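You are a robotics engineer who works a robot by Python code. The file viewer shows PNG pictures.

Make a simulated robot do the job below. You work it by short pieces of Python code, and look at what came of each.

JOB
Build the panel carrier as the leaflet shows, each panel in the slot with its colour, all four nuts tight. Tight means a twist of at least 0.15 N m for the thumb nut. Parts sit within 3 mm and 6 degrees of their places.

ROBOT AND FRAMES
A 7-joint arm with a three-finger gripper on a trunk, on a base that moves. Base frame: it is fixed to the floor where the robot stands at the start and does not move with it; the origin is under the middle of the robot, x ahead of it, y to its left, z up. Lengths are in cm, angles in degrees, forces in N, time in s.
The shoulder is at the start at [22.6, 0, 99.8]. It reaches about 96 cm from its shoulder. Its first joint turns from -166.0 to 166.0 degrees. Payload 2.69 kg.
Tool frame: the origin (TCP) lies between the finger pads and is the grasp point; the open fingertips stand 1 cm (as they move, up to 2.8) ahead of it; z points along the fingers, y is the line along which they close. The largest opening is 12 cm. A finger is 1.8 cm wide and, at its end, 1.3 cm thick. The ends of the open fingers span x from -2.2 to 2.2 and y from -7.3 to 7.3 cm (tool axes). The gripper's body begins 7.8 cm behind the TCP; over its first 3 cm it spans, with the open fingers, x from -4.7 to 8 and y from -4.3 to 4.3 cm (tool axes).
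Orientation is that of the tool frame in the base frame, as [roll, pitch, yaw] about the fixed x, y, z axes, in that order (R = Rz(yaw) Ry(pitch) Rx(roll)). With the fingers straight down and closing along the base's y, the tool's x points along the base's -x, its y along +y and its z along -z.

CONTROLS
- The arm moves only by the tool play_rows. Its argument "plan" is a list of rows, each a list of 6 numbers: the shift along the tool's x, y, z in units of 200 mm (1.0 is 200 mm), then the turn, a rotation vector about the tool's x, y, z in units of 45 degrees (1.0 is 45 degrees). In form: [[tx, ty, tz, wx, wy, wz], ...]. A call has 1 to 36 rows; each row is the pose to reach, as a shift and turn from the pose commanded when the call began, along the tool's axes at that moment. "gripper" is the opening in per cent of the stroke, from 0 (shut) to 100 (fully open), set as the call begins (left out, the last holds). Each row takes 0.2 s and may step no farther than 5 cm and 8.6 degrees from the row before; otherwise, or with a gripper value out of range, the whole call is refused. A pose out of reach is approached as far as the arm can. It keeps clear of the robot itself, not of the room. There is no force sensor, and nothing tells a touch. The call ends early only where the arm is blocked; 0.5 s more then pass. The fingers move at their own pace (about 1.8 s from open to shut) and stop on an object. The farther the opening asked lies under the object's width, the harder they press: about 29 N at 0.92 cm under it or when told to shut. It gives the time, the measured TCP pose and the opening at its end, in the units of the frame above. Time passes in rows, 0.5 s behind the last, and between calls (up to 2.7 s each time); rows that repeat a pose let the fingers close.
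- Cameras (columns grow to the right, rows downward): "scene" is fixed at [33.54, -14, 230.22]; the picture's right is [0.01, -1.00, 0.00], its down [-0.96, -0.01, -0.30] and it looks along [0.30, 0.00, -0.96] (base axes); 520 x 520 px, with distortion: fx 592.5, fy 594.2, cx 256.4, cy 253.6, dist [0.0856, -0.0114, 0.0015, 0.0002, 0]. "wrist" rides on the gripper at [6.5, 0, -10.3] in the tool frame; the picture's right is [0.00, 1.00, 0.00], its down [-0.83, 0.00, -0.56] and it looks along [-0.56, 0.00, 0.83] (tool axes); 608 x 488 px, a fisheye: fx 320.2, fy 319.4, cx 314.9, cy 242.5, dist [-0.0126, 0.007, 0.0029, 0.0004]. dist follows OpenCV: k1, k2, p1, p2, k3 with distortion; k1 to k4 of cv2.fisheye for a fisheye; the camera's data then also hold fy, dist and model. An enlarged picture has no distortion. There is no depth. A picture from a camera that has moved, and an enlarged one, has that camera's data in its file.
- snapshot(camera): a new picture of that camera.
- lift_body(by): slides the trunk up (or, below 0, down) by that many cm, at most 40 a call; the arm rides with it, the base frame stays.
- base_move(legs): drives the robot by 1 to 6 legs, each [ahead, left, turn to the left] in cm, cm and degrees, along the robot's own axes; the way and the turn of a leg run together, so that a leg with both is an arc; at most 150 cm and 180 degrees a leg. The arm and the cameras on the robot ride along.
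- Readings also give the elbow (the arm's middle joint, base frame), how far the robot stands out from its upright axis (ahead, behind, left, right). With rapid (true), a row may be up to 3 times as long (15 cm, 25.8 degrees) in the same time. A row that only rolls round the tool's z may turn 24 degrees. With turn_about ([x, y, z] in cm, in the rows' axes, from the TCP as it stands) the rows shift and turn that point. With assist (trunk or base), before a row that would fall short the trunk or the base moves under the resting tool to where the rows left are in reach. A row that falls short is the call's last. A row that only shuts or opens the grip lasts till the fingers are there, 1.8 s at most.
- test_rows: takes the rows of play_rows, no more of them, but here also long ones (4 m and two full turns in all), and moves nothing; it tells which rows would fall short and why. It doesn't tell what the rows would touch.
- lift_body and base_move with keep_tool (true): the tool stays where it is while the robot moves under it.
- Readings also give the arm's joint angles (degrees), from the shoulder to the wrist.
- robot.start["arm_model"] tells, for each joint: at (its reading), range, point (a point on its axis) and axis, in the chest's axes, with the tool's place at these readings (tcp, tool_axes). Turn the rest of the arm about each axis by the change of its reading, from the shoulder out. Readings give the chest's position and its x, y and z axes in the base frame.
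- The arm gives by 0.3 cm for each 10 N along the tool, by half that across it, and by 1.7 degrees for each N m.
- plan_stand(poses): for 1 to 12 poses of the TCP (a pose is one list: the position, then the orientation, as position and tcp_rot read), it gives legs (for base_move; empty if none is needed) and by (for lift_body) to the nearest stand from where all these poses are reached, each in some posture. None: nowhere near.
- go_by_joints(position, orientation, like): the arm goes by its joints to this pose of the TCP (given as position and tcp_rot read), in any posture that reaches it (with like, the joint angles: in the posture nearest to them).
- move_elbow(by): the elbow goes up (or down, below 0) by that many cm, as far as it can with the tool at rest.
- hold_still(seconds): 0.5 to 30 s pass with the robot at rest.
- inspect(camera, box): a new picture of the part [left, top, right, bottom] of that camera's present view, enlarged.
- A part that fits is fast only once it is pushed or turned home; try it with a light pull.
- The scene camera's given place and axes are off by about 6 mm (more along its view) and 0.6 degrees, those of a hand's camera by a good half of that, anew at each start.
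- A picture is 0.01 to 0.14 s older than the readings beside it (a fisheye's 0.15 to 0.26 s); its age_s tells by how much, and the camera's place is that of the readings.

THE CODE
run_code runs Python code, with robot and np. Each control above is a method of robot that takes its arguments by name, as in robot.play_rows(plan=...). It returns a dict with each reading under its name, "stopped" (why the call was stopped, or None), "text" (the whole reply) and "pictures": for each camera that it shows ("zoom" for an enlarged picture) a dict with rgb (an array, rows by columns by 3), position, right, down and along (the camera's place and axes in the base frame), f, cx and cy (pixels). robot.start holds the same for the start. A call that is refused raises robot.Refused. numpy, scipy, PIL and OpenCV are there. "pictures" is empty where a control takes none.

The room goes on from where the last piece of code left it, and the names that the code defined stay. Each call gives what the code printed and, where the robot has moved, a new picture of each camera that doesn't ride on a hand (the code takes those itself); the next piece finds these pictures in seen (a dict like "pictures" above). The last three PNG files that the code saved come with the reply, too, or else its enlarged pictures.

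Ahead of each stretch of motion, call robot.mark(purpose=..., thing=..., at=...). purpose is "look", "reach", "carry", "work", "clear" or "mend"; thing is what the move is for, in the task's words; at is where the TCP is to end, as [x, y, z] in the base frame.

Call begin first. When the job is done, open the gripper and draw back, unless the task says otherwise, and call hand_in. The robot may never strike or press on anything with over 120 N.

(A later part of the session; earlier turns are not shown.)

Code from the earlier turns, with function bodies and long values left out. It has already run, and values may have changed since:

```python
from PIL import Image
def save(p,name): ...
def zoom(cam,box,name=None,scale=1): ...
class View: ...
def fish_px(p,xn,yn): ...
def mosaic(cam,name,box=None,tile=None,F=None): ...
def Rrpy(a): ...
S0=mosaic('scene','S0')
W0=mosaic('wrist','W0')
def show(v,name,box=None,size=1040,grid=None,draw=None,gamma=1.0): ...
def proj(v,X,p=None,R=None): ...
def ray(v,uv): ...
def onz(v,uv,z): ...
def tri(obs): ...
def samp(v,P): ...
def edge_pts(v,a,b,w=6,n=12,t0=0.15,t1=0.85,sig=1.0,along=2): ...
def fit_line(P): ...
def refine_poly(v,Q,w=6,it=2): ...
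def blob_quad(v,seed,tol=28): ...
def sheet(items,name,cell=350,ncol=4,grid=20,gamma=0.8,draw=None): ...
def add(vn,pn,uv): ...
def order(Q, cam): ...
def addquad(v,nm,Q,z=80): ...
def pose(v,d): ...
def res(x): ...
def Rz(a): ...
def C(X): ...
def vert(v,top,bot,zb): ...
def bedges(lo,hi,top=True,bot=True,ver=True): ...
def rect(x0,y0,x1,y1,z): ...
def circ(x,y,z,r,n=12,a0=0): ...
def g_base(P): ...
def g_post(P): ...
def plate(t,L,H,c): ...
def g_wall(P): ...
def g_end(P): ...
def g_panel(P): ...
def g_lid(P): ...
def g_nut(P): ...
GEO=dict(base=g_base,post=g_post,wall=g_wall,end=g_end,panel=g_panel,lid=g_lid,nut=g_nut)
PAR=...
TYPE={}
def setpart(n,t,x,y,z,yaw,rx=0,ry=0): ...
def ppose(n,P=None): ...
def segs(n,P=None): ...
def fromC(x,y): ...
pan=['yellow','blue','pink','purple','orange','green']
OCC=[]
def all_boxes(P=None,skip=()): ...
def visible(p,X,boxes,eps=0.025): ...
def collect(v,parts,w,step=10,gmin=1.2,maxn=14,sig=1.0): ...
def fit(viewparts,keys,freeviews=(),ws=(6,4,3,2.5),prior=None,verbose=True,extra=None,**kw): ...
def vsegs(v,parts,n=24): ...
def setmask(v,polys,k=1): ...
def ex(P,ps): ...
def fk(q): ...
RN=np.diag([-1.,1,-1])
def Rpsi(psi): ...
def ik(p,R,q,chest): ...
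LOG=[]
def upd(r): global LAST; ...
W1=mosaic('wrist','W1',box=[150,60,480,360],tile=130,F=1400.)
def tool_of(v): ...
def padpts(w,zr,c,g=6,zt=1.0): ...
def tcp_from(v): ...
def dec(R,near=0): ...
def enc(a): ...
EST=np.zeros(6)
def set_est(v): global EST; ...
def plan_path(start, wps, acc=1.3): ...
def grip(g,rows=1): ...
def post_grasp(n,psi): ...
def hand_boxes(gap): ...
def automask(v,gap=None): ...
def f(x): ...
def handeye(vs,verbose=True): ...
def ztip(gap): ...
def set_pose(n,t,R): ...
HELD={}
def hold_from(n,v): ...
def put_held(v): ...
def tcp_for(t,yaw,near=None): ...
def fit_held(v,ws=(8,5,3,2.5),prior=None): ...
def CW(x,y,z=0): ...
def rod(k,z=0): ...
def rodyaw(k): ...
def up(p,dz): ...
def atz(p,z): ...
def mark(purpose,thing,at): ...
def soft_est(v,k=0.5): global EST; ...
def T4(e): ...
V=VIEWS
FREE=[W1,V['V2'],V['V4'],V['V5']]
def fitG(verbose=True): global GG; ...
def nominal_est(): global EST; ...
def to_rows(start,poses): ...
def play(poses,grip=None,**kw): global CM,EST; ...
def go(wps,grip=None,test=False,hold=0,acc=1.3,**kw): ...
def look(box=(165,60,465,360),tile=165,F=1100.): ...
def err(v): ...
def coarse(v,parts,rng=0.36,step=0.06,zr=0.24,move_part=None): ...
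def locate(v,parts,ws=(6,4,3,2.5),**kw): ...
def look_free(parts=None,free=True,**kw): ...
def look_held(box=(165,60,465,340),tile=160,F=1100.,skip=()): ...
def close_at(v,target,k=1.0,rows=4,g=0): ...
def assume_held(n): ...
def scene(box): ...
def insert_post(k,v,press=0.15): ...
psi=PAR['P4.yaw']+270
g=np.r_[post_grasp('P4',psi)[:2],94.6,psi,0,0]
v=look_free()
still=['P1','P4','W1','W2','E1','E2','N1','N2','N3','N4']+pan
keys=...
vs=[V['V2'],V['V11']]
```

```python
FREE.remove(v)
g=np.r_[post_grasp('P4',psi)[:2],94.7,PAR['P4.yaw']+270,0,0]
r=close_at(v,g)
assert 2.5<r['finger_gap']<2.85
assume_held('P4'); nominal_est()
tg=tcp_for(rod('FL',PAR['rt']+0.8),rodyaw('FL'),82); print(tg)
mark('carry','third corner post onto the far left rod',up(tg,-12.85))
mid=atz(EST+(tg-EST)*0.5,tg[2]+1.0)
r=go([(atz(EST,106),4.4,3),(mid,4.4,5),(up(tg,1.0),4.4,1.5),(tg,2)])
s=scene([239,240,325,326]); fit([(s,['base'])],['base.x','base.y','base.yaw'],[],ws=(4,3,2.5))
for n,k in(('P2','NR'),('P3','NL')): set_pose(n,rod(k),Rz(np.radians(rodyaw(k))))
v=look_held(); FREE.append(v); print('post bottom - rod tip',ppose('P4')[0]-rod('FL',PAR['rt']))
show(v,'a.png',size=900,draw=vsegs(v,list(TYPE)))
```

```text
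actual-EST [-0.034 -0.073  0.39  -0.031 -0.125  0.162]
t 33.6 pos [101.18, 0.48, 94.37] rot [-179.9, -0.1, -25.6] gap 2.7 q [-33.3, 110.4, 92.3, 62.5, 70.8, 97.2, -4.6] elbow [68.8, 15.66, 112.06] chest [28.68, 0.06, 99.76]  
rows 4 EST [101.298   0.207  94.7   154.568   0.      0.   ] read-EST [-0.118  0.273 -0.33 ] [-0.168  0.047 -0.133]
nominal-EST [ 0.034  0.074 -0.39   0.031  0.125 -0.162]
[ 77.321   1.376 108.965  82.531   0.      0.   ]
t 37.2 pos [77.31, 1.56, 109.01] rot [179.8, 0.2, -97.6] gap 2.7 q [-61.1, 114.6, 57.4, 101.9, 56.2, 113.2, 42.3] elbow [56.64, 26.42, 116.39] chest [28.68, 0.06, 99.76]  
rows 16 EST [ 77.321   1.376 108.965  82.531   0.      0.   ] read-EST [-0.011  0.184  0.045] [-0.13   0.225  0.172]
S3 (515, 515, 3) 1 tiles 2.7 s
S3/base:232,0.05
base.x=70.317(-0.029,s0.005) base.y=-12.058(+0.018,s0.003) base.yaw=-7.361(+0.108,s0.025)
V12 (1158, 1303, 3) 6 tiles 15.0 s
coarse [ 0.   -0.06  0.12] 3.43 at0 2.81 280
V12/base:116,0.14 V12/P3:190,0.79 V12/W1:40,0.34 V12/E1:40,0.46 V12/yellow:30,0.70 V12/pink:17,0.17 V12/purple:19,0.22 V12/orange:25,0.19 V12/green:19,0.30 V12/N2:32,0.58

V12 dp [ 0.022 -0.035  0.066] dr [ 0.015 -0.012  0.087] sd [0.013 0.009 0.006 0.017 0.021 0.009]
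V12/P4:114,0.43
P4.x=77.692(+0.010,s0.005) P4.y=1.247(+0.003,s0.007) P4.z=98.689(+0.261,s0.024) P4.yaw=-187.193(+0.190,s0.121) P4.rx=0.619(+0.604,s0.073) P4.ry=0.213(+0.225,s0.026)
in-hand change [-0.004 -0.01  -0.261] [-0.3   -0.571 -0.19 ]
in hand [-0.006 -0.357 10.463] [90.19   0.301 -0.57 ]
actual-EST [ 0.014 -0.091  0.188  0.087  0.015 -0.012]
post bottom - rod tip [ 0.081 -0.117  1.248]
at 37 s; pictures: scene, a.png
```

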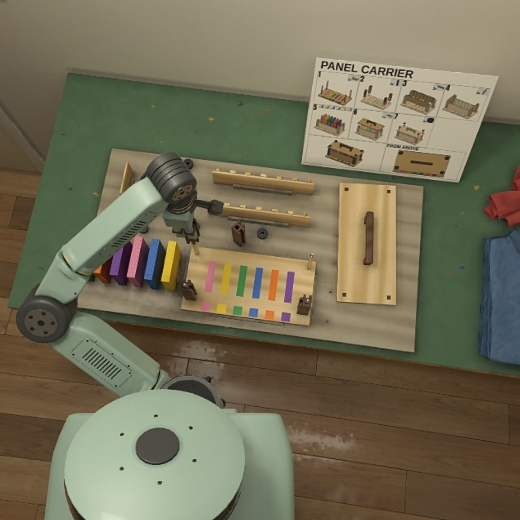

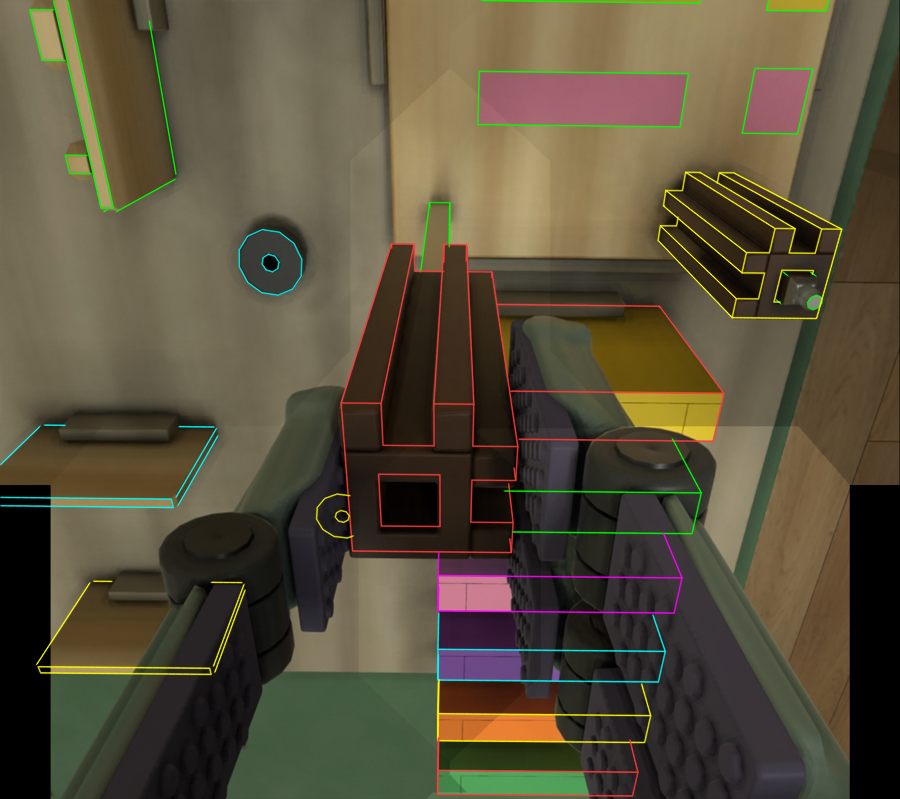

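```python
n='P4'; PAR['P4.rx']=0.0; PAR['P4.ry']=0.0
coarse(v,[n],rng=0.2,step=0.04,zr=0.24,move_part=n); fit_held(v,ws=(6,4,3,2.5))
print('post bottom - rod tip',ppose('P4')[0]-rod('FL',PAR['rt']))
show(v,'a.png',[400,200,900,900],size=1000,draw=vsegs(v,list(TYPE)),gamma=0.6)
def look_held(box=(165,60,465,340),tile=160,F=1100.,skip=(),co=True):
    v=look(box,tile,F); n=HELD['n']; put_held(v)
    locate(v,[m for m in TYPE if m!=n and m not in skip]); put_held(v)
    if co: coarse(v,[n],rng=0.2,step=0.04,zr=0.4,move_part=n)
    fit_held(v,ws=(7,4,3,2.5)); err(v); return v
```

```text
coarse [-0.04  0.    0.  ] 3.5 at0 2.94 95
V12/P4:164,0.58
P4.x=77.680(-0.052,s0.005) P4.y=1.210(-0.037,s0.005) P4.z=98.838(+0.150,s0.016) P4.yaw=-187.148(+0.045,s0.115) P4.rx=0.166(+0.166,s0.042) P4.ry=0.331(+0.331,s0.025)
in-hand change [ 0.038  0.007 -0.15 ] [-0.058  0.464 -0.046]
in hand [ 0.032 -0.35  10.314] [90.235  0.36  -0.106]
post bottom - rod tip [ 0.069 -0.154  1.398]
at 37 s; pictures: a.png
```

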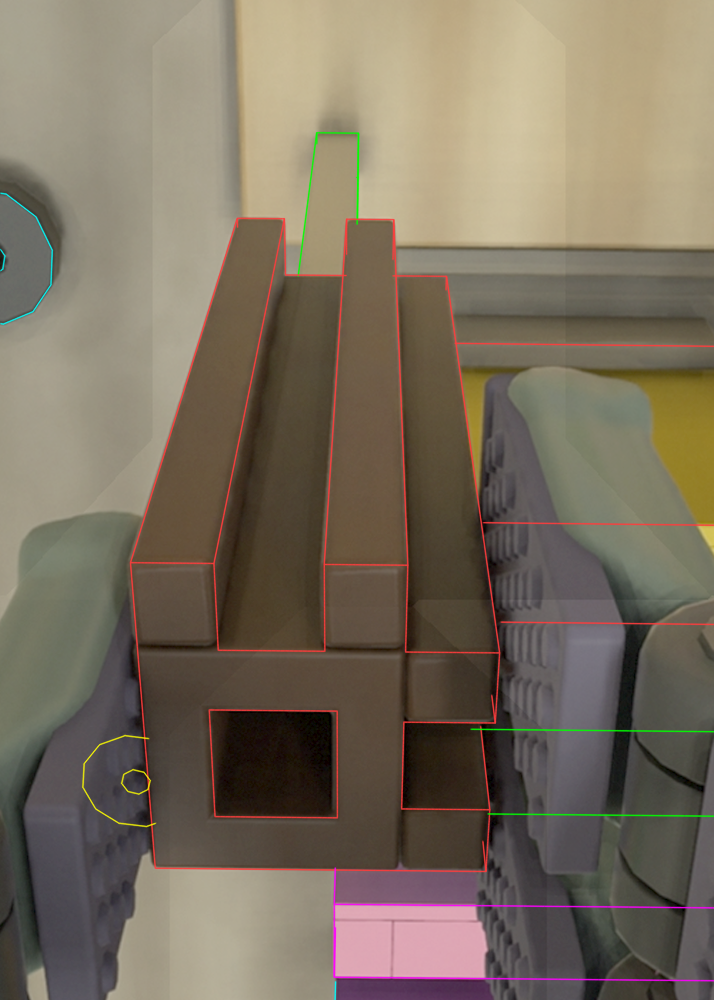

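```python
v0=v; v=look_held(); print(v.base['age_s'],v.base['position'],v0.base['position']); print('post bottom - rod tip',ppose('P4')[0]-rod('FL',PAR['rt']))
print([ (l['time']) for l in LOG])
```

```text
V13 (1158, 1303, 3) 6 tiles 5.3 s
coarse [ 0.   -0.06  0.12] 3.42 at0 2.81 281
V13/base:116,0.14 V13/P3:189,0.78 V13/W1:40,0.35 V13/E1:40,0.46 V13/yellow:28,0.69 V13/pink:17,0.17 V13/purple:19,0.19 V13/orange:25,0.21 V13/green:19,0.28 V13/N2:32,0.55

V13 dp [ 0.022 -0.037  0.065] dr [ 0.017 -0.012  0.087] sd [0.013 0.009 0.006 0.017 0.022 0.009]
coarse [ 0.    0.04 -0.08] 3.58 at0 3.58 99
V13/P4:169,0.52
P4.x=77.678(-0.002,s0.005) P4.y=1.217(+0.048,s0.006) P4.z=98.809(-0.109,s0.017) P4.yaw=-187.285(-0.137,s0.106) P4.rx=0.137(-0.031,s0.045) P4.ry=0.556(+0.225,s0.024)
in-hand change [-0.007  0.003  0.029] [-0.219  0.061  0.136]
in hand [ 0.025 -0.347 10.343] [90.098  0.578 -0.046]
actual-EST [ 0.014 -0.092  0.187  0.087  0.017 -0.012]
0.213 [ 76.69  -4.89 119.08] [ 76.69  -4.89 119.08]
post bottom - rod tip [ 0.067 -0.147  1.368]
[1.7, 4.4, 5.6, 6.5, 10.4, 12.4, 14.3, 15.0, 15.8, 20.5, 21.4, 25.2, 27.7, 28.5, 32.5, 33.6, 37.2]
at 37 s; pictures: 203_zoom.png, 204_zoom.png, 205_zoom.png
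```

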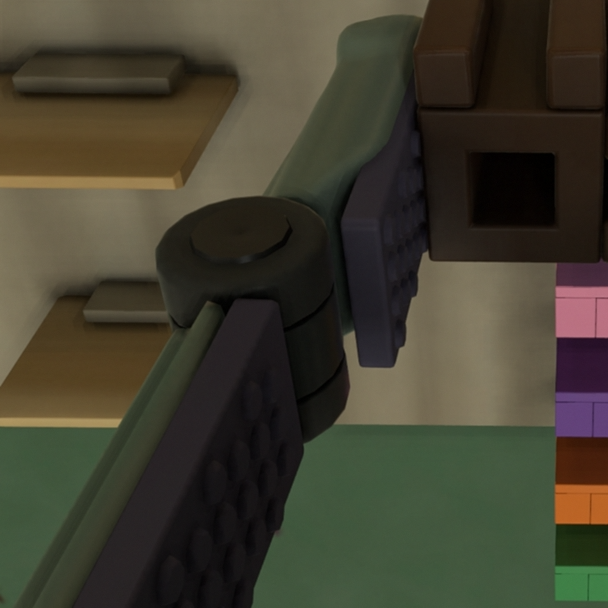

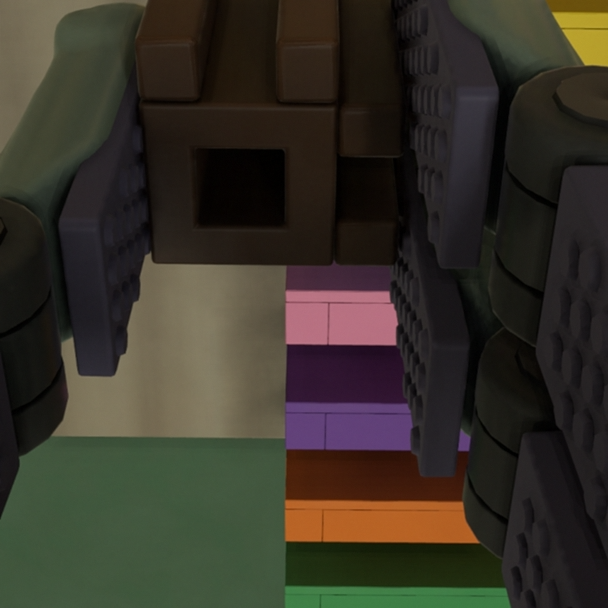

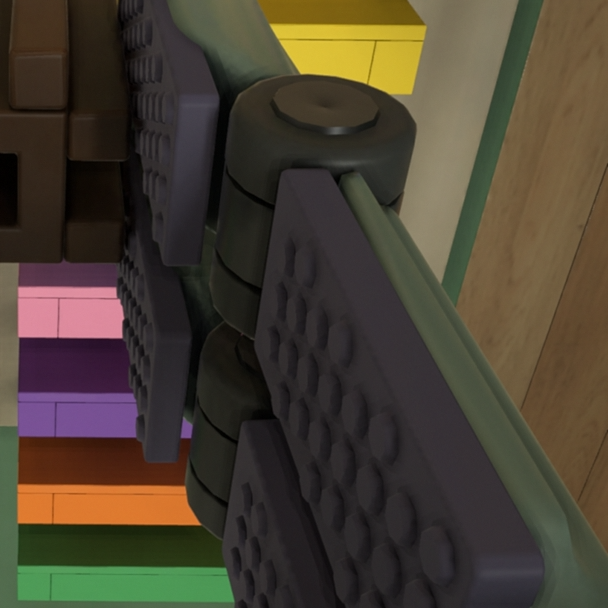

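```python
import inspect as _ins
def plan_path(start,wps,acc=1.3,tail=True):
    Wt=np.array([1,1,1,.55,.55,.55]); P=[np.array(start,float)]; V_=[];Bl=[]
    for w in wps:
        p=np.array(w[0],float); p=np.r_[p,np.zeros(6-len(p))]
        if np.linalg.norm((p-P[-1])*Wt)<1e-4: continue
        P.append(p); V_.append(w[1] if len(w)>1 else 4.4); Bl.append(w[2] if len(w)>2 else 0)
    def dist(d): return np.maximum(np.linalg.norm(d[...,:3],axis=-1),0.55*np.linalg.norm(d[...,3:],axis=-1))
    pts=[P[0]];vs=[V_[0]]; cur=P[0]
    def line(a,b,v):
        n=max(2,int(dist(b-a)/0.02))
        for t in np.linspace(0,1,n)[1:]: pts.append(a+t*(b-a)); vs.append(v)
    for i in range(1,len(P)):
        if i<len(P)-1 and Bl[i-1]>0:
            l0=dist(P[i]-P[i-1]);l1=dist(P[i+1]-P[i]); b0=min(Bl[i-1],dist(P[i]-cur)); b1=min(Bl[i-1],l1*(0.5 if (i+1<len(P)-1 and Bl[i]>0) else 1))
            a=P[i]-(P[i]-P[i-1])*b0/l0; c=P[i]+(P[i+1]-P[i])*b1/l1
            if dist(a-cur)>1e-6: line(cur,a,V_[i-1])
            for t in np.linspace(0,1,max(8,int((b0+b1)/0.02)))[1:]: pts.append((1-t)**2*a+2*t*(1-t)*P[i]+t*t*c); vs.append(V_[i-1]+(V_[i]-V_[i-1])*t)
            cur=c
        else:
            if dist(P[i]-cur)>1e-6: line(cur,P[i],V_[i-1])
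            cur=P[i]
    pts=np.array(pts); vs=np.array(vs,float); d=np.diff(pts,axis=0); ds=np.maximum(dist(d),1e-9)
    tg=d*Wt; tg/=np.maximum(np.linalg.norm(tg,axis=1,keepdims=True),1e-12); kap=np.linalg.norm(np.diff(tg,axis=0),axis=1)/ds[1:]
    vs[1:-1]=np.minimum(vs[1:-1],np.maximum(np.sqrt(1.6*acc/np.maximum(kap,1e-6)),0.3))
    vs[0]=min(vs[0],0.25);vs[-1]=min(vs[-1],0.15)
    if tail: rem=np.r_[np.cumsum(ds[::-1])[::-1],0]; vs=np.minimum(vs,0.05+1.1*rem)
    for i in range(1,len(vs)): vs[i]=min(vs[i],np.sqrt(vs[i-1]**2+2*acc*ds[i-1]))
    for i in range(len(vs)-2,-1,-1): vs[i]=min(vs[i],np.sqrt(vs[i+1]**2+2*acc*ds[i]))
    T=np.r_[0,np.cumsum(ds/((vs[1:]+vs[:-1])/2))]; n=max(1,int(np.ceil(T[-1]))); tt=np.linspace(0,T[-1],n+1)[1:]
    return np.stack([np.interp(tt,T,pts[:,k]) for k in range(6)],1)
def relax_held(k=0.5):
    # shrink the in-hand tilt and twist toward square with the pads, keeping the foot where it was measured
    a=dec(RN@HELD['R']@RN); b=np.array([np.round(a[0]/90)*90,0,0]); HELD['R']=RN@enc(b+(a-b)*k)@RN
FREE=[u for u in FREE if u.name not in('V8','V12')]
def insert_post(k,v,press=0.15):
    global EST
    n=HELD['n']; z=EST[2]; soft_est(v,0.7); EST[2]=(EST[2]+z)/2; relax_held()
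    a=tcp_for(rod(k,PAR['rt']+0.45),rodyaw(k)); b=tcp_for(rod(k,-press),rodyaw(k)); print(a)
    r=go([(a,0.5,0.15),(up(a,-2.2),0.8,0.5),(up(b,1),2.0,0.5),(b,0.6)])
    v=look_held(); print('post bottom - seat',ppose(n)[0]-rod(k,0)); return v
a=dec(RN@HELD['R']@RN); print(a, np.abs(RN@enc(a)@RN-HELD['R']).max(), np.abs(RN@enc(a)@RN@RN-HELD['R']).max())
```

```text
[90.098  0.578 -0.046] 3.3306690738754696e-16 1.9998974548675377
at 37 s; pictures: none, as the robot has not moved
```

```python
v=insert_post('FL',v)
show(v,'a.png',size=900,draw=vsegs(v,list(TYPE)))
```

```text
actual-EST [ 0.014 -0.092  0.187  0.087  0.017 -0.012]
[ 77.219   1.445 108.231  82.59   -0.06   -0.284]
t 40.0 pos [77.13, 1.61, 95.83] rot [-179.5, 0.1, -97.6] gap 2.7 q [-65.0, 104.6, 67.3, 118.0, 66.3, 101.9, 39.0] elbow [56.01, 29.84, 109.85] chest [28.65, 0.06, 99.81]  
rows 13 EST [77.219  1.445 95.581 82.59  -0.06  -0.284] read-EST [-0.089  0.165  0.249] [-0.19   0.093 -0.225]
V14 (1158, 1303, 3) 6 tiles 15.6 s
coarse [-0.06  0.    0.12] 3.39 at0 2.44 126
V14/base:63,0.15 V14/P3:70,0.92 V14/W1:3,0.41 V14/yellow:23,0.35 V14/blue:10,0.32 V14/N2:45,0.33 V14/N3:7,0.43

V14 dp [-0.077  0.031  0.012] dr [-0.088 -0.169 -0.145] sd [0.006 0.008 0.004 0.022 0.016 0.014]
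coarse [-0.04  0.    0.  ] 3.07 at0 2.96 88
V14/P4:152,0.51
P4.x=77.563(-0.028,s0.005) P4.y=1.351(-0.009,s0.006) P4.z=85.390(+0.023,s0.016) P4.yaw=-187.376(+0.130,s0.115) P4.rx=-0.008(+0.080,s0.046) P4.ry=-0.175(-0.006,s0.026)
in-hand change [ 0.007 -0.013 -0.023] [-0.005 -0.081 -0.13 ]
in hand [ 0.032 -0.36  10.32 ] [90.179  0.294 -0.103]
actual-EST [-0.09   0.012  0.125 -0.145 -0.089 -0.169]
post bottom - seat [-0.048 -0.014 -0.   ]
at 40 s; pictures: scene, a.png
```

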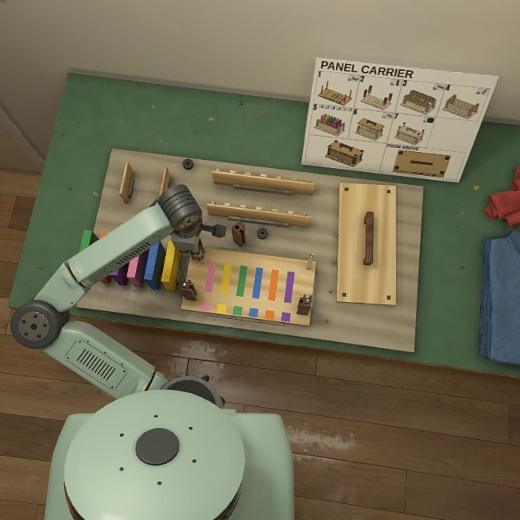

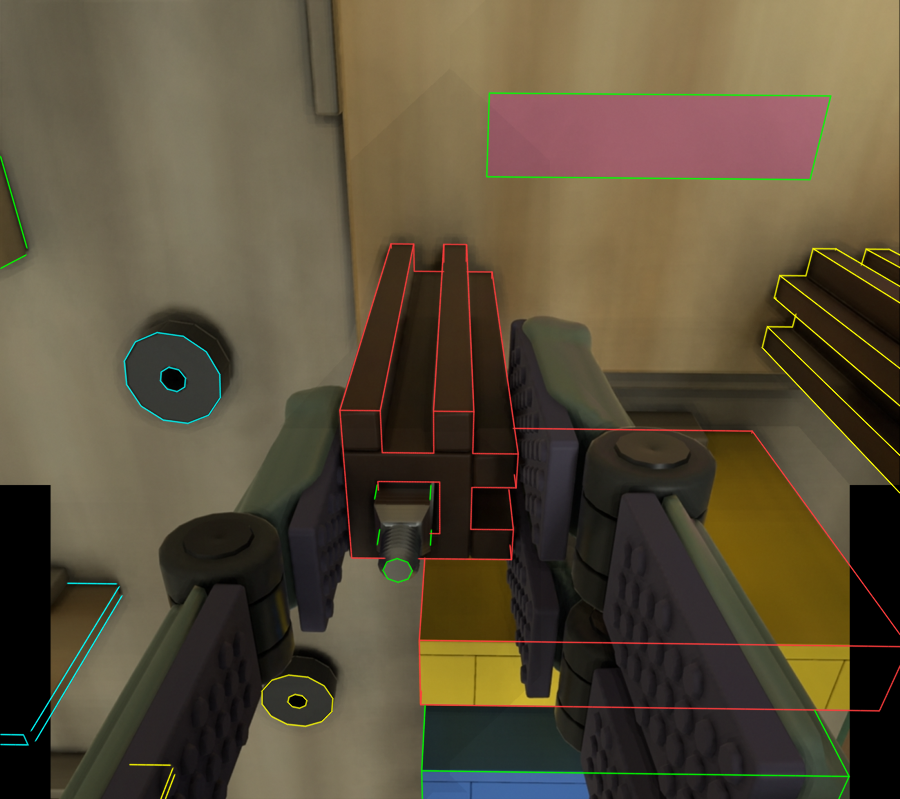

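```python
def seat_posts():
    for n,k in POSTS.items(): set_pose(n,rod(k),Rz(np.radians(rodyaw(k))))
POSTS={'P2':'NR','P3':'NL','P4':'FL'}; seat_posts(); HELD['n']=None
mark('clear','third corner post',EST)
grip(40); fitG(False); nominal_est()
psi=PAR['P1.yaw']+270; g=np.r_[post_grasp('P1',psi)[:2],94.2,psi,0,0]; print(g)
mark('reach','fourth corner post',g)
r=go([(atz(EST,102.8),3.5,1.8),(atz(g,101.5),4.4,3.5),(g,2.5)])
v=look_free(); show(v,'a.png',size=900,draw=vsegs(v,list(TYPE)))
```

```text
t 40.8 pos [77.13, 1.68, 95.51] rot [-179.5, 0.1, -97.6] gap 4.8 q [-65.1, 104.5, 67.5, 118.3, 66.5, 101.8, 38.9] elbow [56.07, 29.88, 110.03] chest [28.68, 0.06, 99.79]  
nominal-EST [ 0.016  0.074 -0.112 -0.067 -0.022  0.017]
[ 81.435  -9.274  94.2   137.456   0.      0.   ]
t 44.6 pos [81.27, -9.15, 94.17] rot [-179.8, -0.1, -42.7] gap 4.8 q [-47.2, 109.8, 76.0, 109.6, 66.8, 95.8, -23.5] elbow [63.84, 22.25, 112.72] chest [28.67, 0.06, 99.71]  
rows 17 EST [ 81.435  -9.274  94.2   137.456   0.      0.   ] read-EST [-0.165  0.124 -0.03 ] [-0.156  0.079 -0.209]
V15 (1244, 1301, 3) 4 tiles 11.4 s
coarse [ 0.   -0.12  0.  ] 3.13 at0 1.91 318
V15/base:90,0.16 V15/P1:195,0.53 V15/P3:42,0.62 V15/P4:61,1.25 V15/W1:48,0.42 V15/yellow:5,0.60 V15/N1:70,1.18 V15/N2:19,0.97

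V15 dp [-0.056 -0.008  0.003] dr [-0.013 -0.114 -0.113] sd [0.003 0.003 0.003 0.012 0.011 0.008]
actual-EST [-0.027 -0.121 -0.007 -0.113 -0.013 -0.114]
at 45 s; pictures: scene, a.png
```

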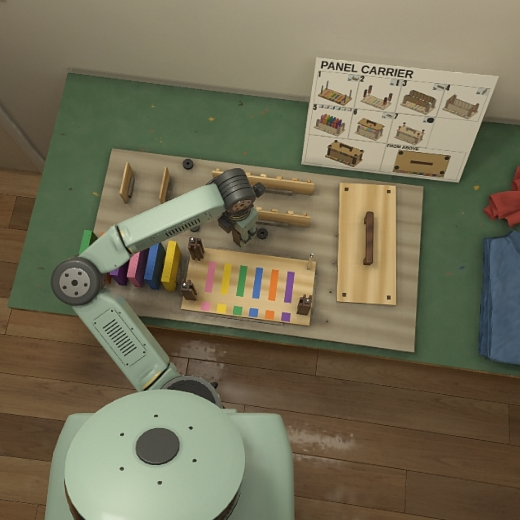

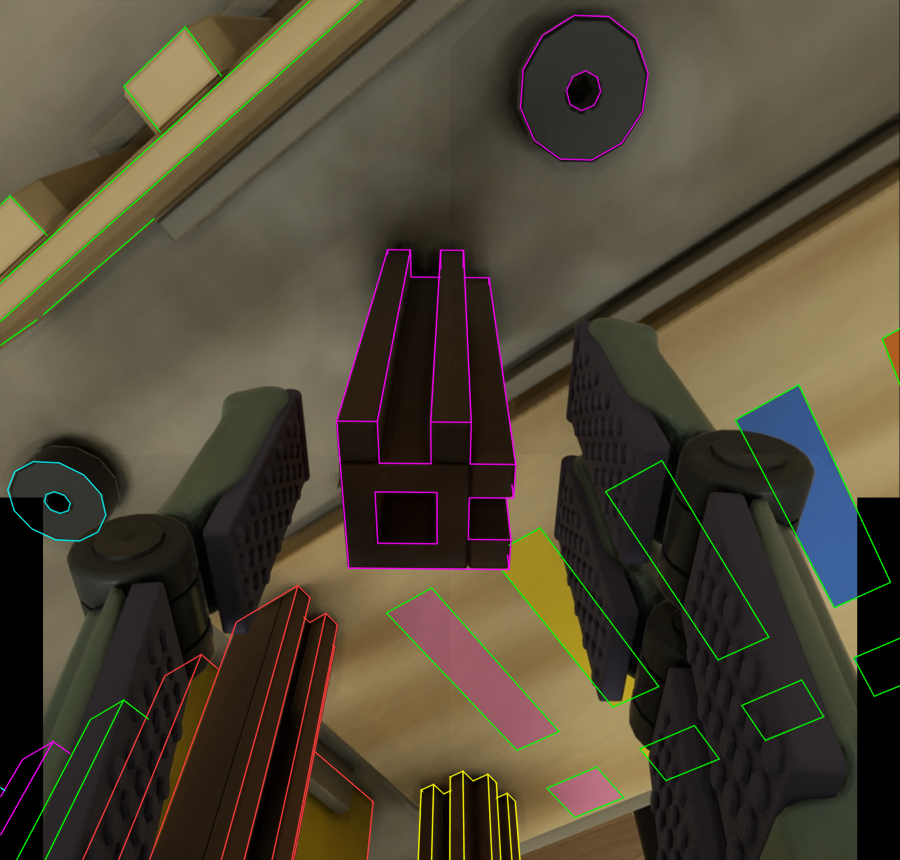

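```python
r=close_at(v,g,k=0.7)
assert 2.5<r['finger_gap']<2.85
assume_held('P1'); fitG(False); nominal_est()
tg=tcp_for(rod('FR',PAR['rt']+0.8),rodyaw('FR'),-7); print(tg)
mark('carry','fourth corner post onto the far right rod',up(tg,-12.85))
mid=atz(EST+(tg-EST)*0.7,tg[2]+1.2)
r=go([(atz(EST,98.5),4.4,2.5),(mid,4.6,5),(up(tg,1.0),4.6,1.5),(tg,2)])
def track_base(box=(180,240,325,330)):
    s=scene(box); fit([(s,['base'])],['base.x','base.y','base.yaw'],[],ws=(4,3,2.5)); seat_posts(); return s
s=track_base([185,245,271,331])
v=look_held(); FREE.append(v); print('post bottom - rod tip',ppose('P1')[0]-rod('FR',PAR['rt']))
show(v,'a.png',size=1000,draw=vsegs(v,list(TYPE)),gamma=0.7)
```

```text
actual-EST [-0.027 -0.121 -0.007 -0.113 -0.013 -0.114]
t 45.5 pos [81.37, -8.99, 94.18] rot [180.0, 0.0, -42.2] gap 2.73 q [-47.2, 109.8, 76.1, 109.3, 66.6, 96.0, -23.7] elbow [63.84, 22.25, 112.72] chest [28.68, 0.06, 99.71]  
rows 4 EST [ 81.435  -9.274  94.2   137.456   0.      0.   ] read-EST [-0.065  0.284 -0.02 ] [0.344 0.    0.   ]
nominal-EST [ 0.017  0.057  0.007  0.054 -0.008  0.068]
[ 74.005 -26.55  108.465  -7.361   0.      0.   ]
t 50.5 pos [73.84, -26.35, 108.44] rot [-180.0, 0.0, 172.6] gap 2.73 q [-15.7, 113.0, 61.3, 93.3, 62.7, 114.8, 97.5] elbow [70.37, 5.65, 115.34] chest [28.41, -0.02, 99.8]  
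rows 24 EST [ 74.005 -26.55  108.465  -7.361   0.      0.   ] read-EST [-0.165  0.2   -0.025] [-0.039  0.     0.   ]
S4 (516, 516, 3) 1 tiles 2.7 s
S4/base:242,0.07
base.x=70.304(-0.013,s0.004) base.y=-12.071(-0.013,s0.002) base.yaw=-7.358(+0.003,s0.026)
V16 (1158, 1303, 3) 6 tiles 14.9 s
coarse [-0.18  0.    0.12] 3.66 at0 3.1 118
V16/base:124,0.07 V16/W2:31,0.14 V16/lid:27,0.18 V16/N1:21,0.24

V16 dp [ 0.03  -0.106  0.045] dr [0.098 0.028 0.167] sd [0.023 0.016 0.01  0.026 0.038 0.011]
coarse [ 0.2   0.04 -0.16] 3.39 at0 1.3 99
V16/P1:167,0.48
P1.x=73.672(+0.067,s0.005) P1.y=-27.048(-0.063,s0.004) P1.z=98.398(-0.162,s0.014) P1.yaw=-276.843(+0.351,s0.103) P1.rx=-0.178(-0.277,s0.024) P1.ry=0.292(+0.264,s0.036)
in-hand change [ 0.119 -0.118  0.002] [ 0.307  0.228 -0.351]
in hand [ 0.119 -0.464 10.226] [90.351 -0.308  0.227]
actual-EST [-0.152 -0.07   0.16   0.167  0.098  0.028]
post bottom - rod tip [-0.276 -0.142  0.957]
at 51 s; pictures: scene, a.png
```

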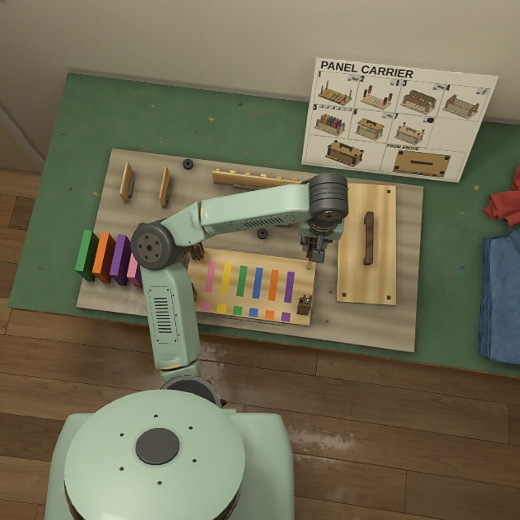

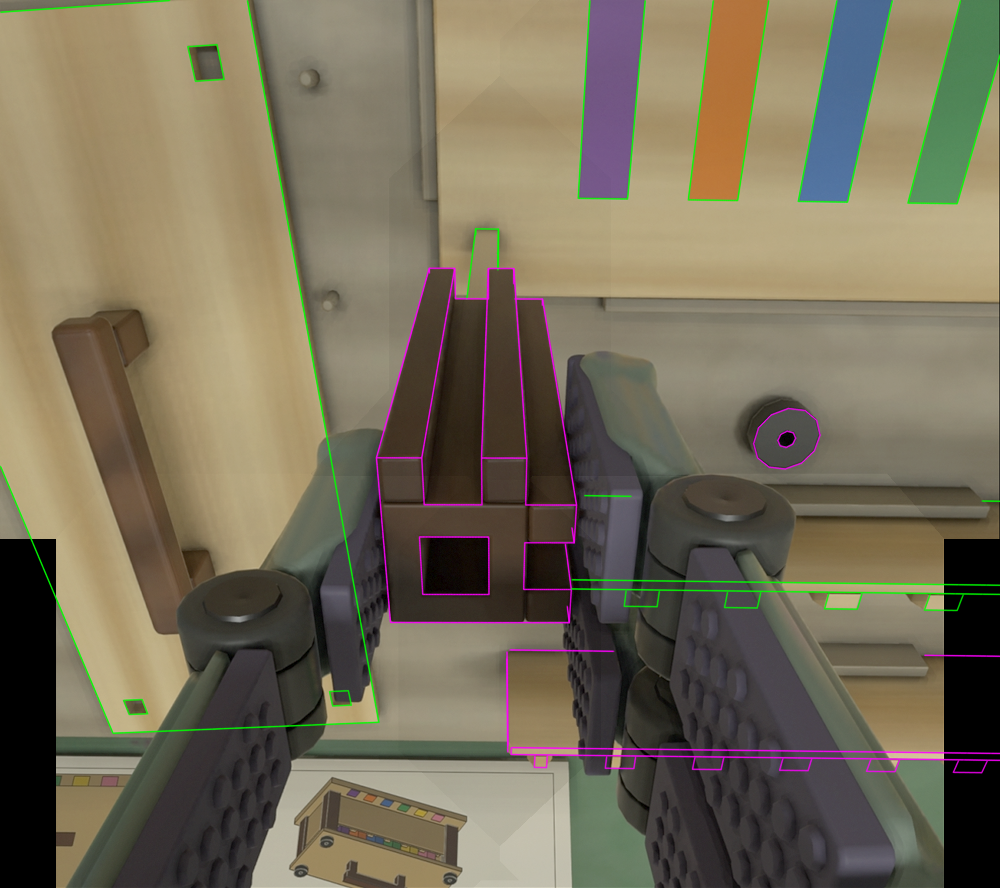

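```python
soft_est(v,0.85); relax_held(); k='FR'
a=tcp_for(rod(k,PAR['rt']+0.5),rodyaw(k)); b=tcp_for(rod(k,-0.15),rodyaw(k)); print(a)
r=go([(a,0.3,0.12),(up(a,-2.2),0.7,0.5),(up(b,1),2.0,0.5),(b,0.6)])
v=look_held(); print('post bottom - seat',ppose('P1')[0]-rod(k,0))
show(v,'a.png',size=900,draw=vsegs(v,list(TYPE)),gamma=0.7)
```

```text
actual-EST [-0.152 -0.07   0.16   0.167  0.098  0.028]
[ 74.103 -26.486 108.168  -7.534   0.138  -0.133]
t 53.2 pos [74.11, -26.18, 95.67] rot [-180.0, 0.0, 172.1] gap 2.73 q [-20.7, 105.5, 72.1, 107.6, 69.4, 101.7, 96.2] elbow [72.17, 8.85, 110.76] chest [28.52, -0.1, 99.94]  
rows 13 EST [ 74.103 -26.486  95.467  -7.534   0.138  -0.133] read-EST [0.007 0.306 0.203] [-0.366 -0.138  0.133]
V17 (1158, 1303, 3) 6 tiles 15.2 s
coarse [0.06 0.   0.12] 3.53 at0 2.82 84
V17/base:76,0.38 V17/W1:38,0.36 V17/W2:5,0.23 V17/lid:18,0.63

V17 dp [-0.009  0.035  0.018] dr [-0.035  0.077 -0.187] sd [0.015 0.008 0.006 0.02  0.04  0.014]
coarse [ 0.08 -0.04 -0.16] 3.1 at0 2.93 93
V17/P1:159,0.74
P1.x=73.961(+0.074,s0.006) P1.y=-26.902(-0.038,s0.005) P1.z=85.372(-0.159,s0.017) P1.yaw=-277.751(-0.206,s0.120) P1.rx=-0.104(-0.069,s0.030) P1.ry=0.188(+0.111,s0.040)
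in-hand change [ 0.006  0.001 -0.001] [0.083 0.1   0.206]
in hand [ 0.125 -0.463 10.225] [89.969 -0.237  0.215]
actual-EST [ 0.034  0.008  0.13  -0.187 -0.035  0.076]
post bottom - seat [ 0.013  0.003 -0.018]
at 53 s; pictures: scene, a.png
```

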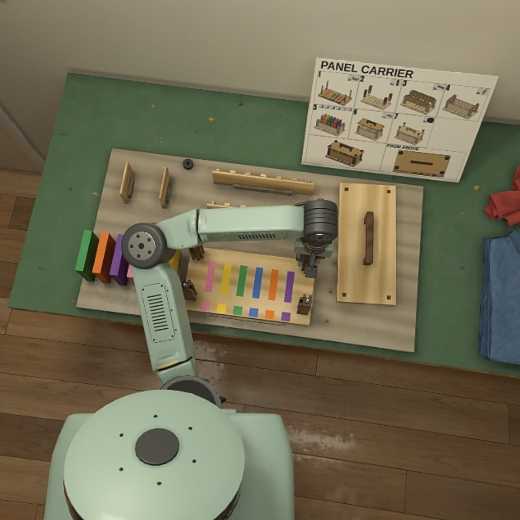

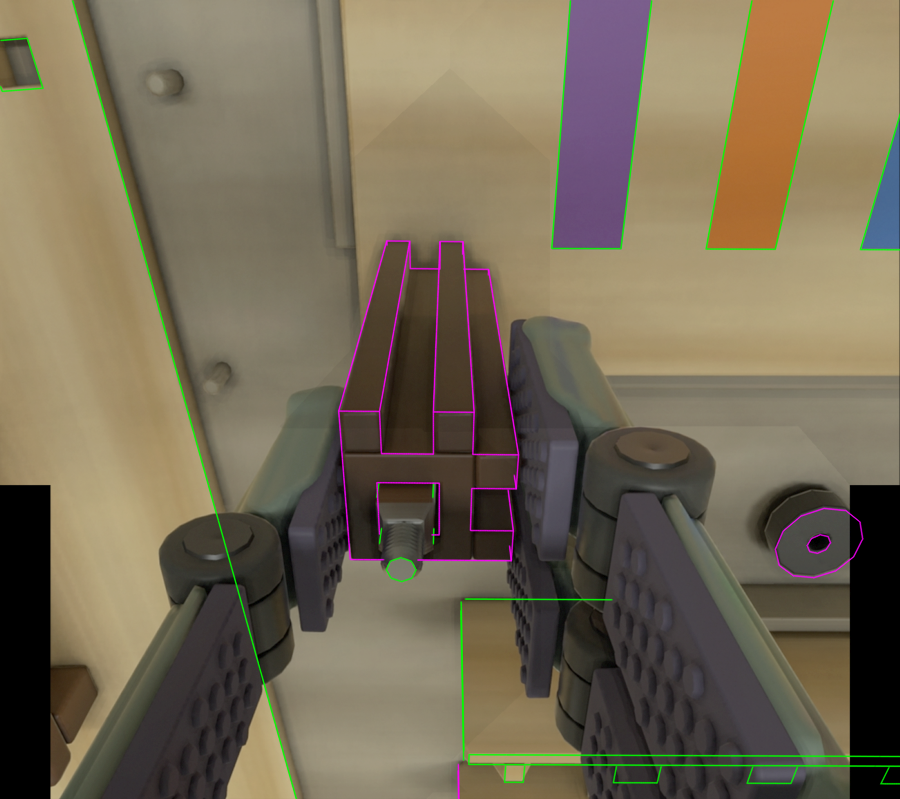

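```python
POSTS['P1']='FR'; seat_posts(); HELD['n']=None
mark('clear','fourth corner post',EST)
grip(36); fitG(True); nominal_est()
def wall_grasp(n,z=91.0):
    t,R=ppose(n); p=t+R@np.array([0.36,0,0]); return np.r_[p[:2],z,PAR[n+'.yaw']+90,0,0]
g=wall_grasp('W1'); print(g)
mark('reach','first ribbed side wall',g)
r=go([(atz(EST,102.8),3.5,1.8),(atz(g,99.5),4.6,4),(g,2.8)])
v=look_free(); show(v,'a.png',size=1200,draw=vsegs(v,list(TYPE)),gamma=0.8)
```

```text
t 54.0 pos [74.3, -26.31, 95.18] rot [-180.0, -0.1, 172.1] gap 4.31 q [-20.8, 105.2, 72.4, 107.8, 69.6, 101.4, 96.1] elbow [71.94, 9.0, 110.47] chest [28.57, -0.11, 99.91]  
G [ 0.055 -0.162 -0.054 -0.123  0.016  0.013]
[[-0.04   0.036  0.034  0.023  0.084  0.037]
 [ 0.056  0.067 -0.102 -0.151  0.122 -0.127]
 [ 0.092  0.048 -0.017  0.16  -0.114  0.127]
 [ 0.047  0.034 -0.118  0.074  0.05  -0.05 ]
 [-0.021 -0.044  0.101 -0.083 -0.094  0.064]
 [-0.005 -0.08  -0.031  0.018 -0.094 -0.08 ]
 [-0.128 -0.061  0.134  0.112  0.036  0.174]]
nominal-EST [ 0.113  0.027 -0.134 -0.149 -0.097 -0.033]
[ 87.531 -14.238  91.     82.543   0.      0.   ]
t 58.6 pos [87.43, -13.98, 91.02] rot [-180.0, 0.0, -97.5] gap 4.31 q [-35.2, 110.1, 85.9, 97.0, 69.6, 91.4, 34.6] elbow [67.96, 16.54, 112.18] chest [28.59, -0.04, 99.71]  
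rows 22 EST [ 87.531 -14.238  91.     82.543   0.      0.   ] read-EST [-0.101  0.258  0.02 ] [-0.043  0.     0.   ]
V18 (1244, 1301, 3) 4 tiles 11.0 s
coarse [-0.06 -0.06  0.12] 3.59 at0 3.08 80
V18/W1:100,0.35 V18/N1:42,0.73 V18/N2:29,0.26

V18 dp [-0.015  0.003 -0.02 ] dr [ 0.019 -0.155 -0.004] sd [0.006 0.003 0.007 0.017 0.032 0.015]
actual-EST [-0.046 -0.054  0.105 -0.004  0.019 -0.155]
at 59 s; pictures: scene, a.png
```

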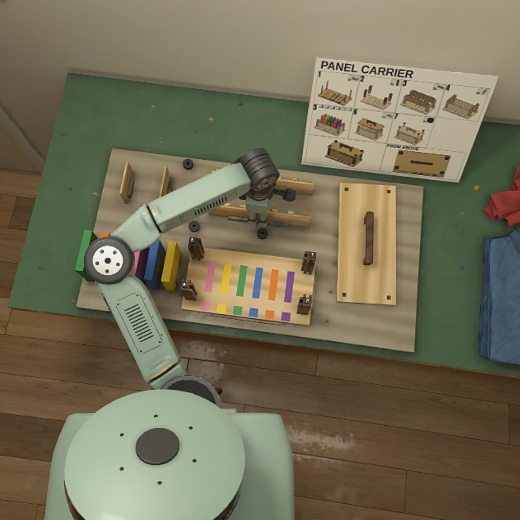

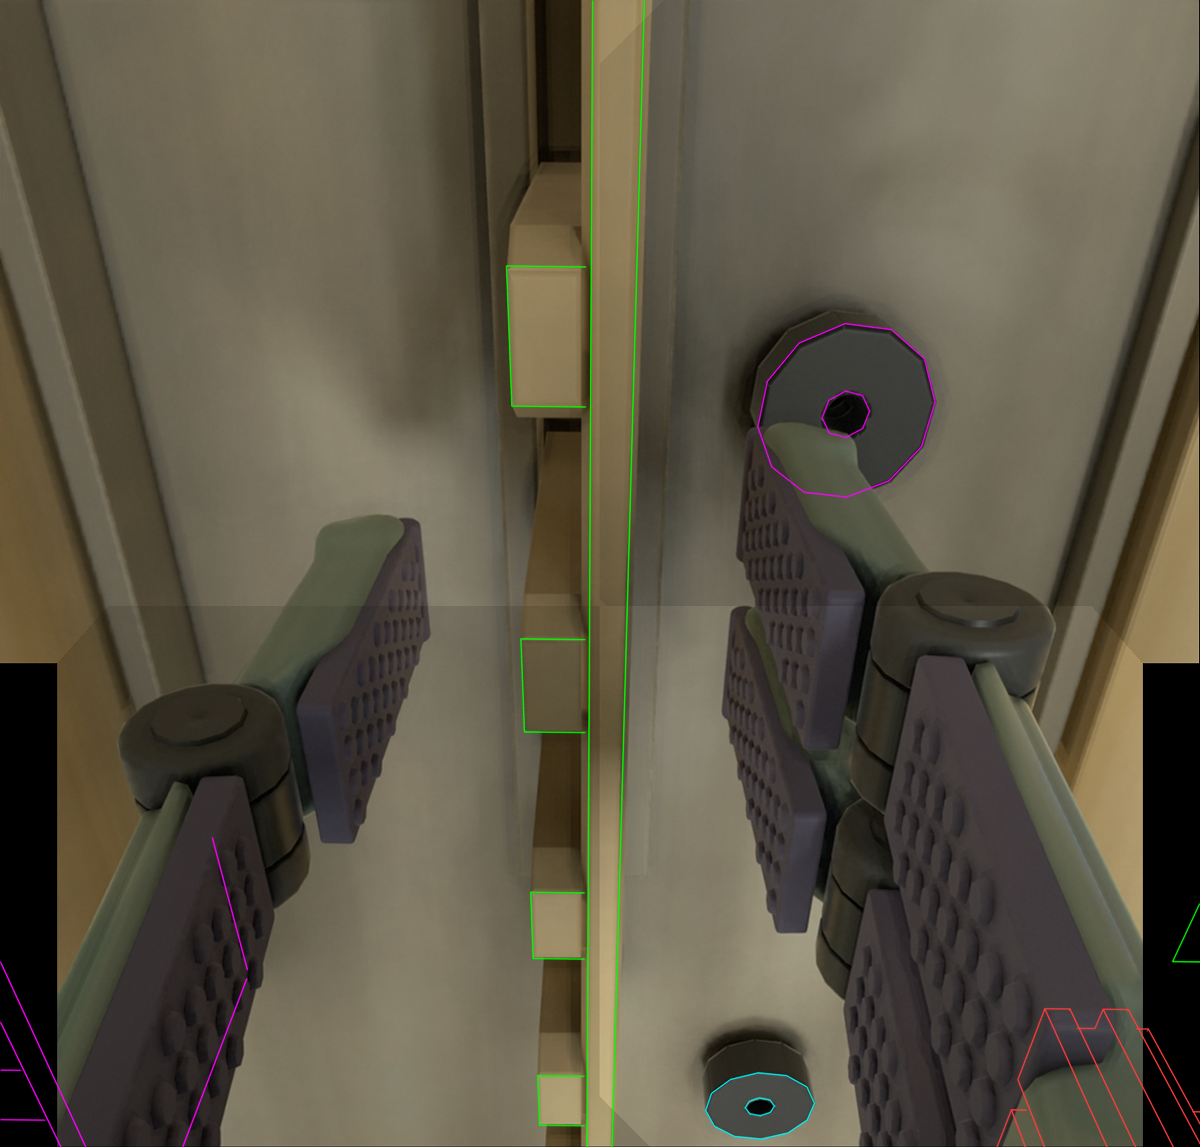

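```python
def plate2(P,L,H):
    t,T,c,cl=P['wt'],P['wT'],P['wc'],P['wcl']
    S=rect(-t,-L+cl,t,L-cl,H)+rect(-t,-L+cl,t,L-cl,0)+bedges((-T,-L,c),(T,L,H-c))
    return S,[[(-T,-L,c),(T,L,H-c)],[(-t,-L+cl,0),(t,L-cl,H)]]
def g_wall(P):
    S,B=plate2(P,P['wL'],P['wH']); t=P['wT']; H=P['wH']; d=P['ribd']; rc=P['ribc']; rw=P['ribx']
    for i in range(7):
        y=(i-3)*P['pitch']; lo,hi=y-P['ribw'],y+P['ribw']
        if i==0: lo=hi-P['ribe']
        if i==6: hi=lo+P['ribe']
        S+=[[(t+.05,lo,H),(d,lo,H)],[(t+.05,hi,H),(d,hi,H)],[(d,lo,H),(d,hi,H)]]
        for yy in(lo-rw,hi+rw): S+=[[(d+.02,yy,rc),(d+.02,yy,H-rc)],[(t+.05,yy,rc),(d,yy,rc)]]
        B+=[[(0,lo-rw,rc),(d+.02,hi+rw,H-rc)],[(0,lo,0),(d,hi,H)]]
    return S,B
def g_end(P): return plate2(P,P['eL'],P['eH'])
GEO.update(wall=g_wall,end=g_end); PAR.update(wT=0.3,wc=0.25,wcl=0.12,ribc=0.5,ribx=0.22)
for c in ['W1','W2']:
    t,R=ppose(c); OCC.append((t,R,np.array([1.1,-7.9,0]),np.array([1.9,7.9,1.3])))
us=[V[k] for k in('V18','V17','V15','V12','V11','V8','V2','V4')]
fit([(u,['W1','W2','E1','E2']) for u in us],['wt','wT','wc','wcl','wL','wH','eL','eH','ribw','ribd','ribc','ribx','E1.x','E1.y','E2.x','E2.y','E1.yaw','E2.yaw'],[],ws=(4,3,2.5,2))
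a=show(V['V18'],None,[450,100,850,800],size=900,draw=vsegs(V['V18'],['W1']),gamma=.7); b=show(V['V17'],None,[620,820,1000,1150],size=900,draw=vsegs(V['V17'],['W1']),gamma=.7)
Image.fromarray(a).save('a.png'); Image.fromarray(b).save('b.png'); show(V['V8'],'c.png',[780,20,1300,340],size=1100,draw=vsegs(V['V8'],['E1']),gamma=.7)
```

```text
V18/W1:153,0.51 V17/W1:41,0.44 V17/W2:7,0.25 V15/W1:73,0.48 V12/W1:47,0.82 V12/E1:48,0.34 V11/W2:38,0.77 V11/E1:31,0.25 V8/E1:60,0.30 V8/E2:27,0.65 V2/W1:23,0.32 V2/E1:27,0.21 V2/E2:96,0.28 V4/W1:37,0.58
wt=0.212(-0.002,s0.002) wT=0.299(-0.001,s0.001) wc=0.259(+0.009,s0.012) wcl=0.133(+0.013,s0.004) wL=13.177(-0.004,s0.002) wH=7.227(-0.003,s0.002) eL=4.435(-0.080,s0.003) eH=7.173(-0.017,s0.005) ribw=0.654(-0.004,s0.001) ribd=1.010(-0.001,s0.001) ribc=0.553(+0.053,s0.022) ribx=0.250(+0.030,s0.004) E1.x=94.806(-0.019,s0.003) E1.y=10.122(+0.019,s0.002) E2.x=96.099(-0.027,s0.004) E2.y=20.081(+0.014,s0.005) E1.yaw=82.571(+0.014,s0.029) E2.yaw=82.483(-0.164,s0.068)
at 59 s; pictures: a.png, b.png, c.png
```

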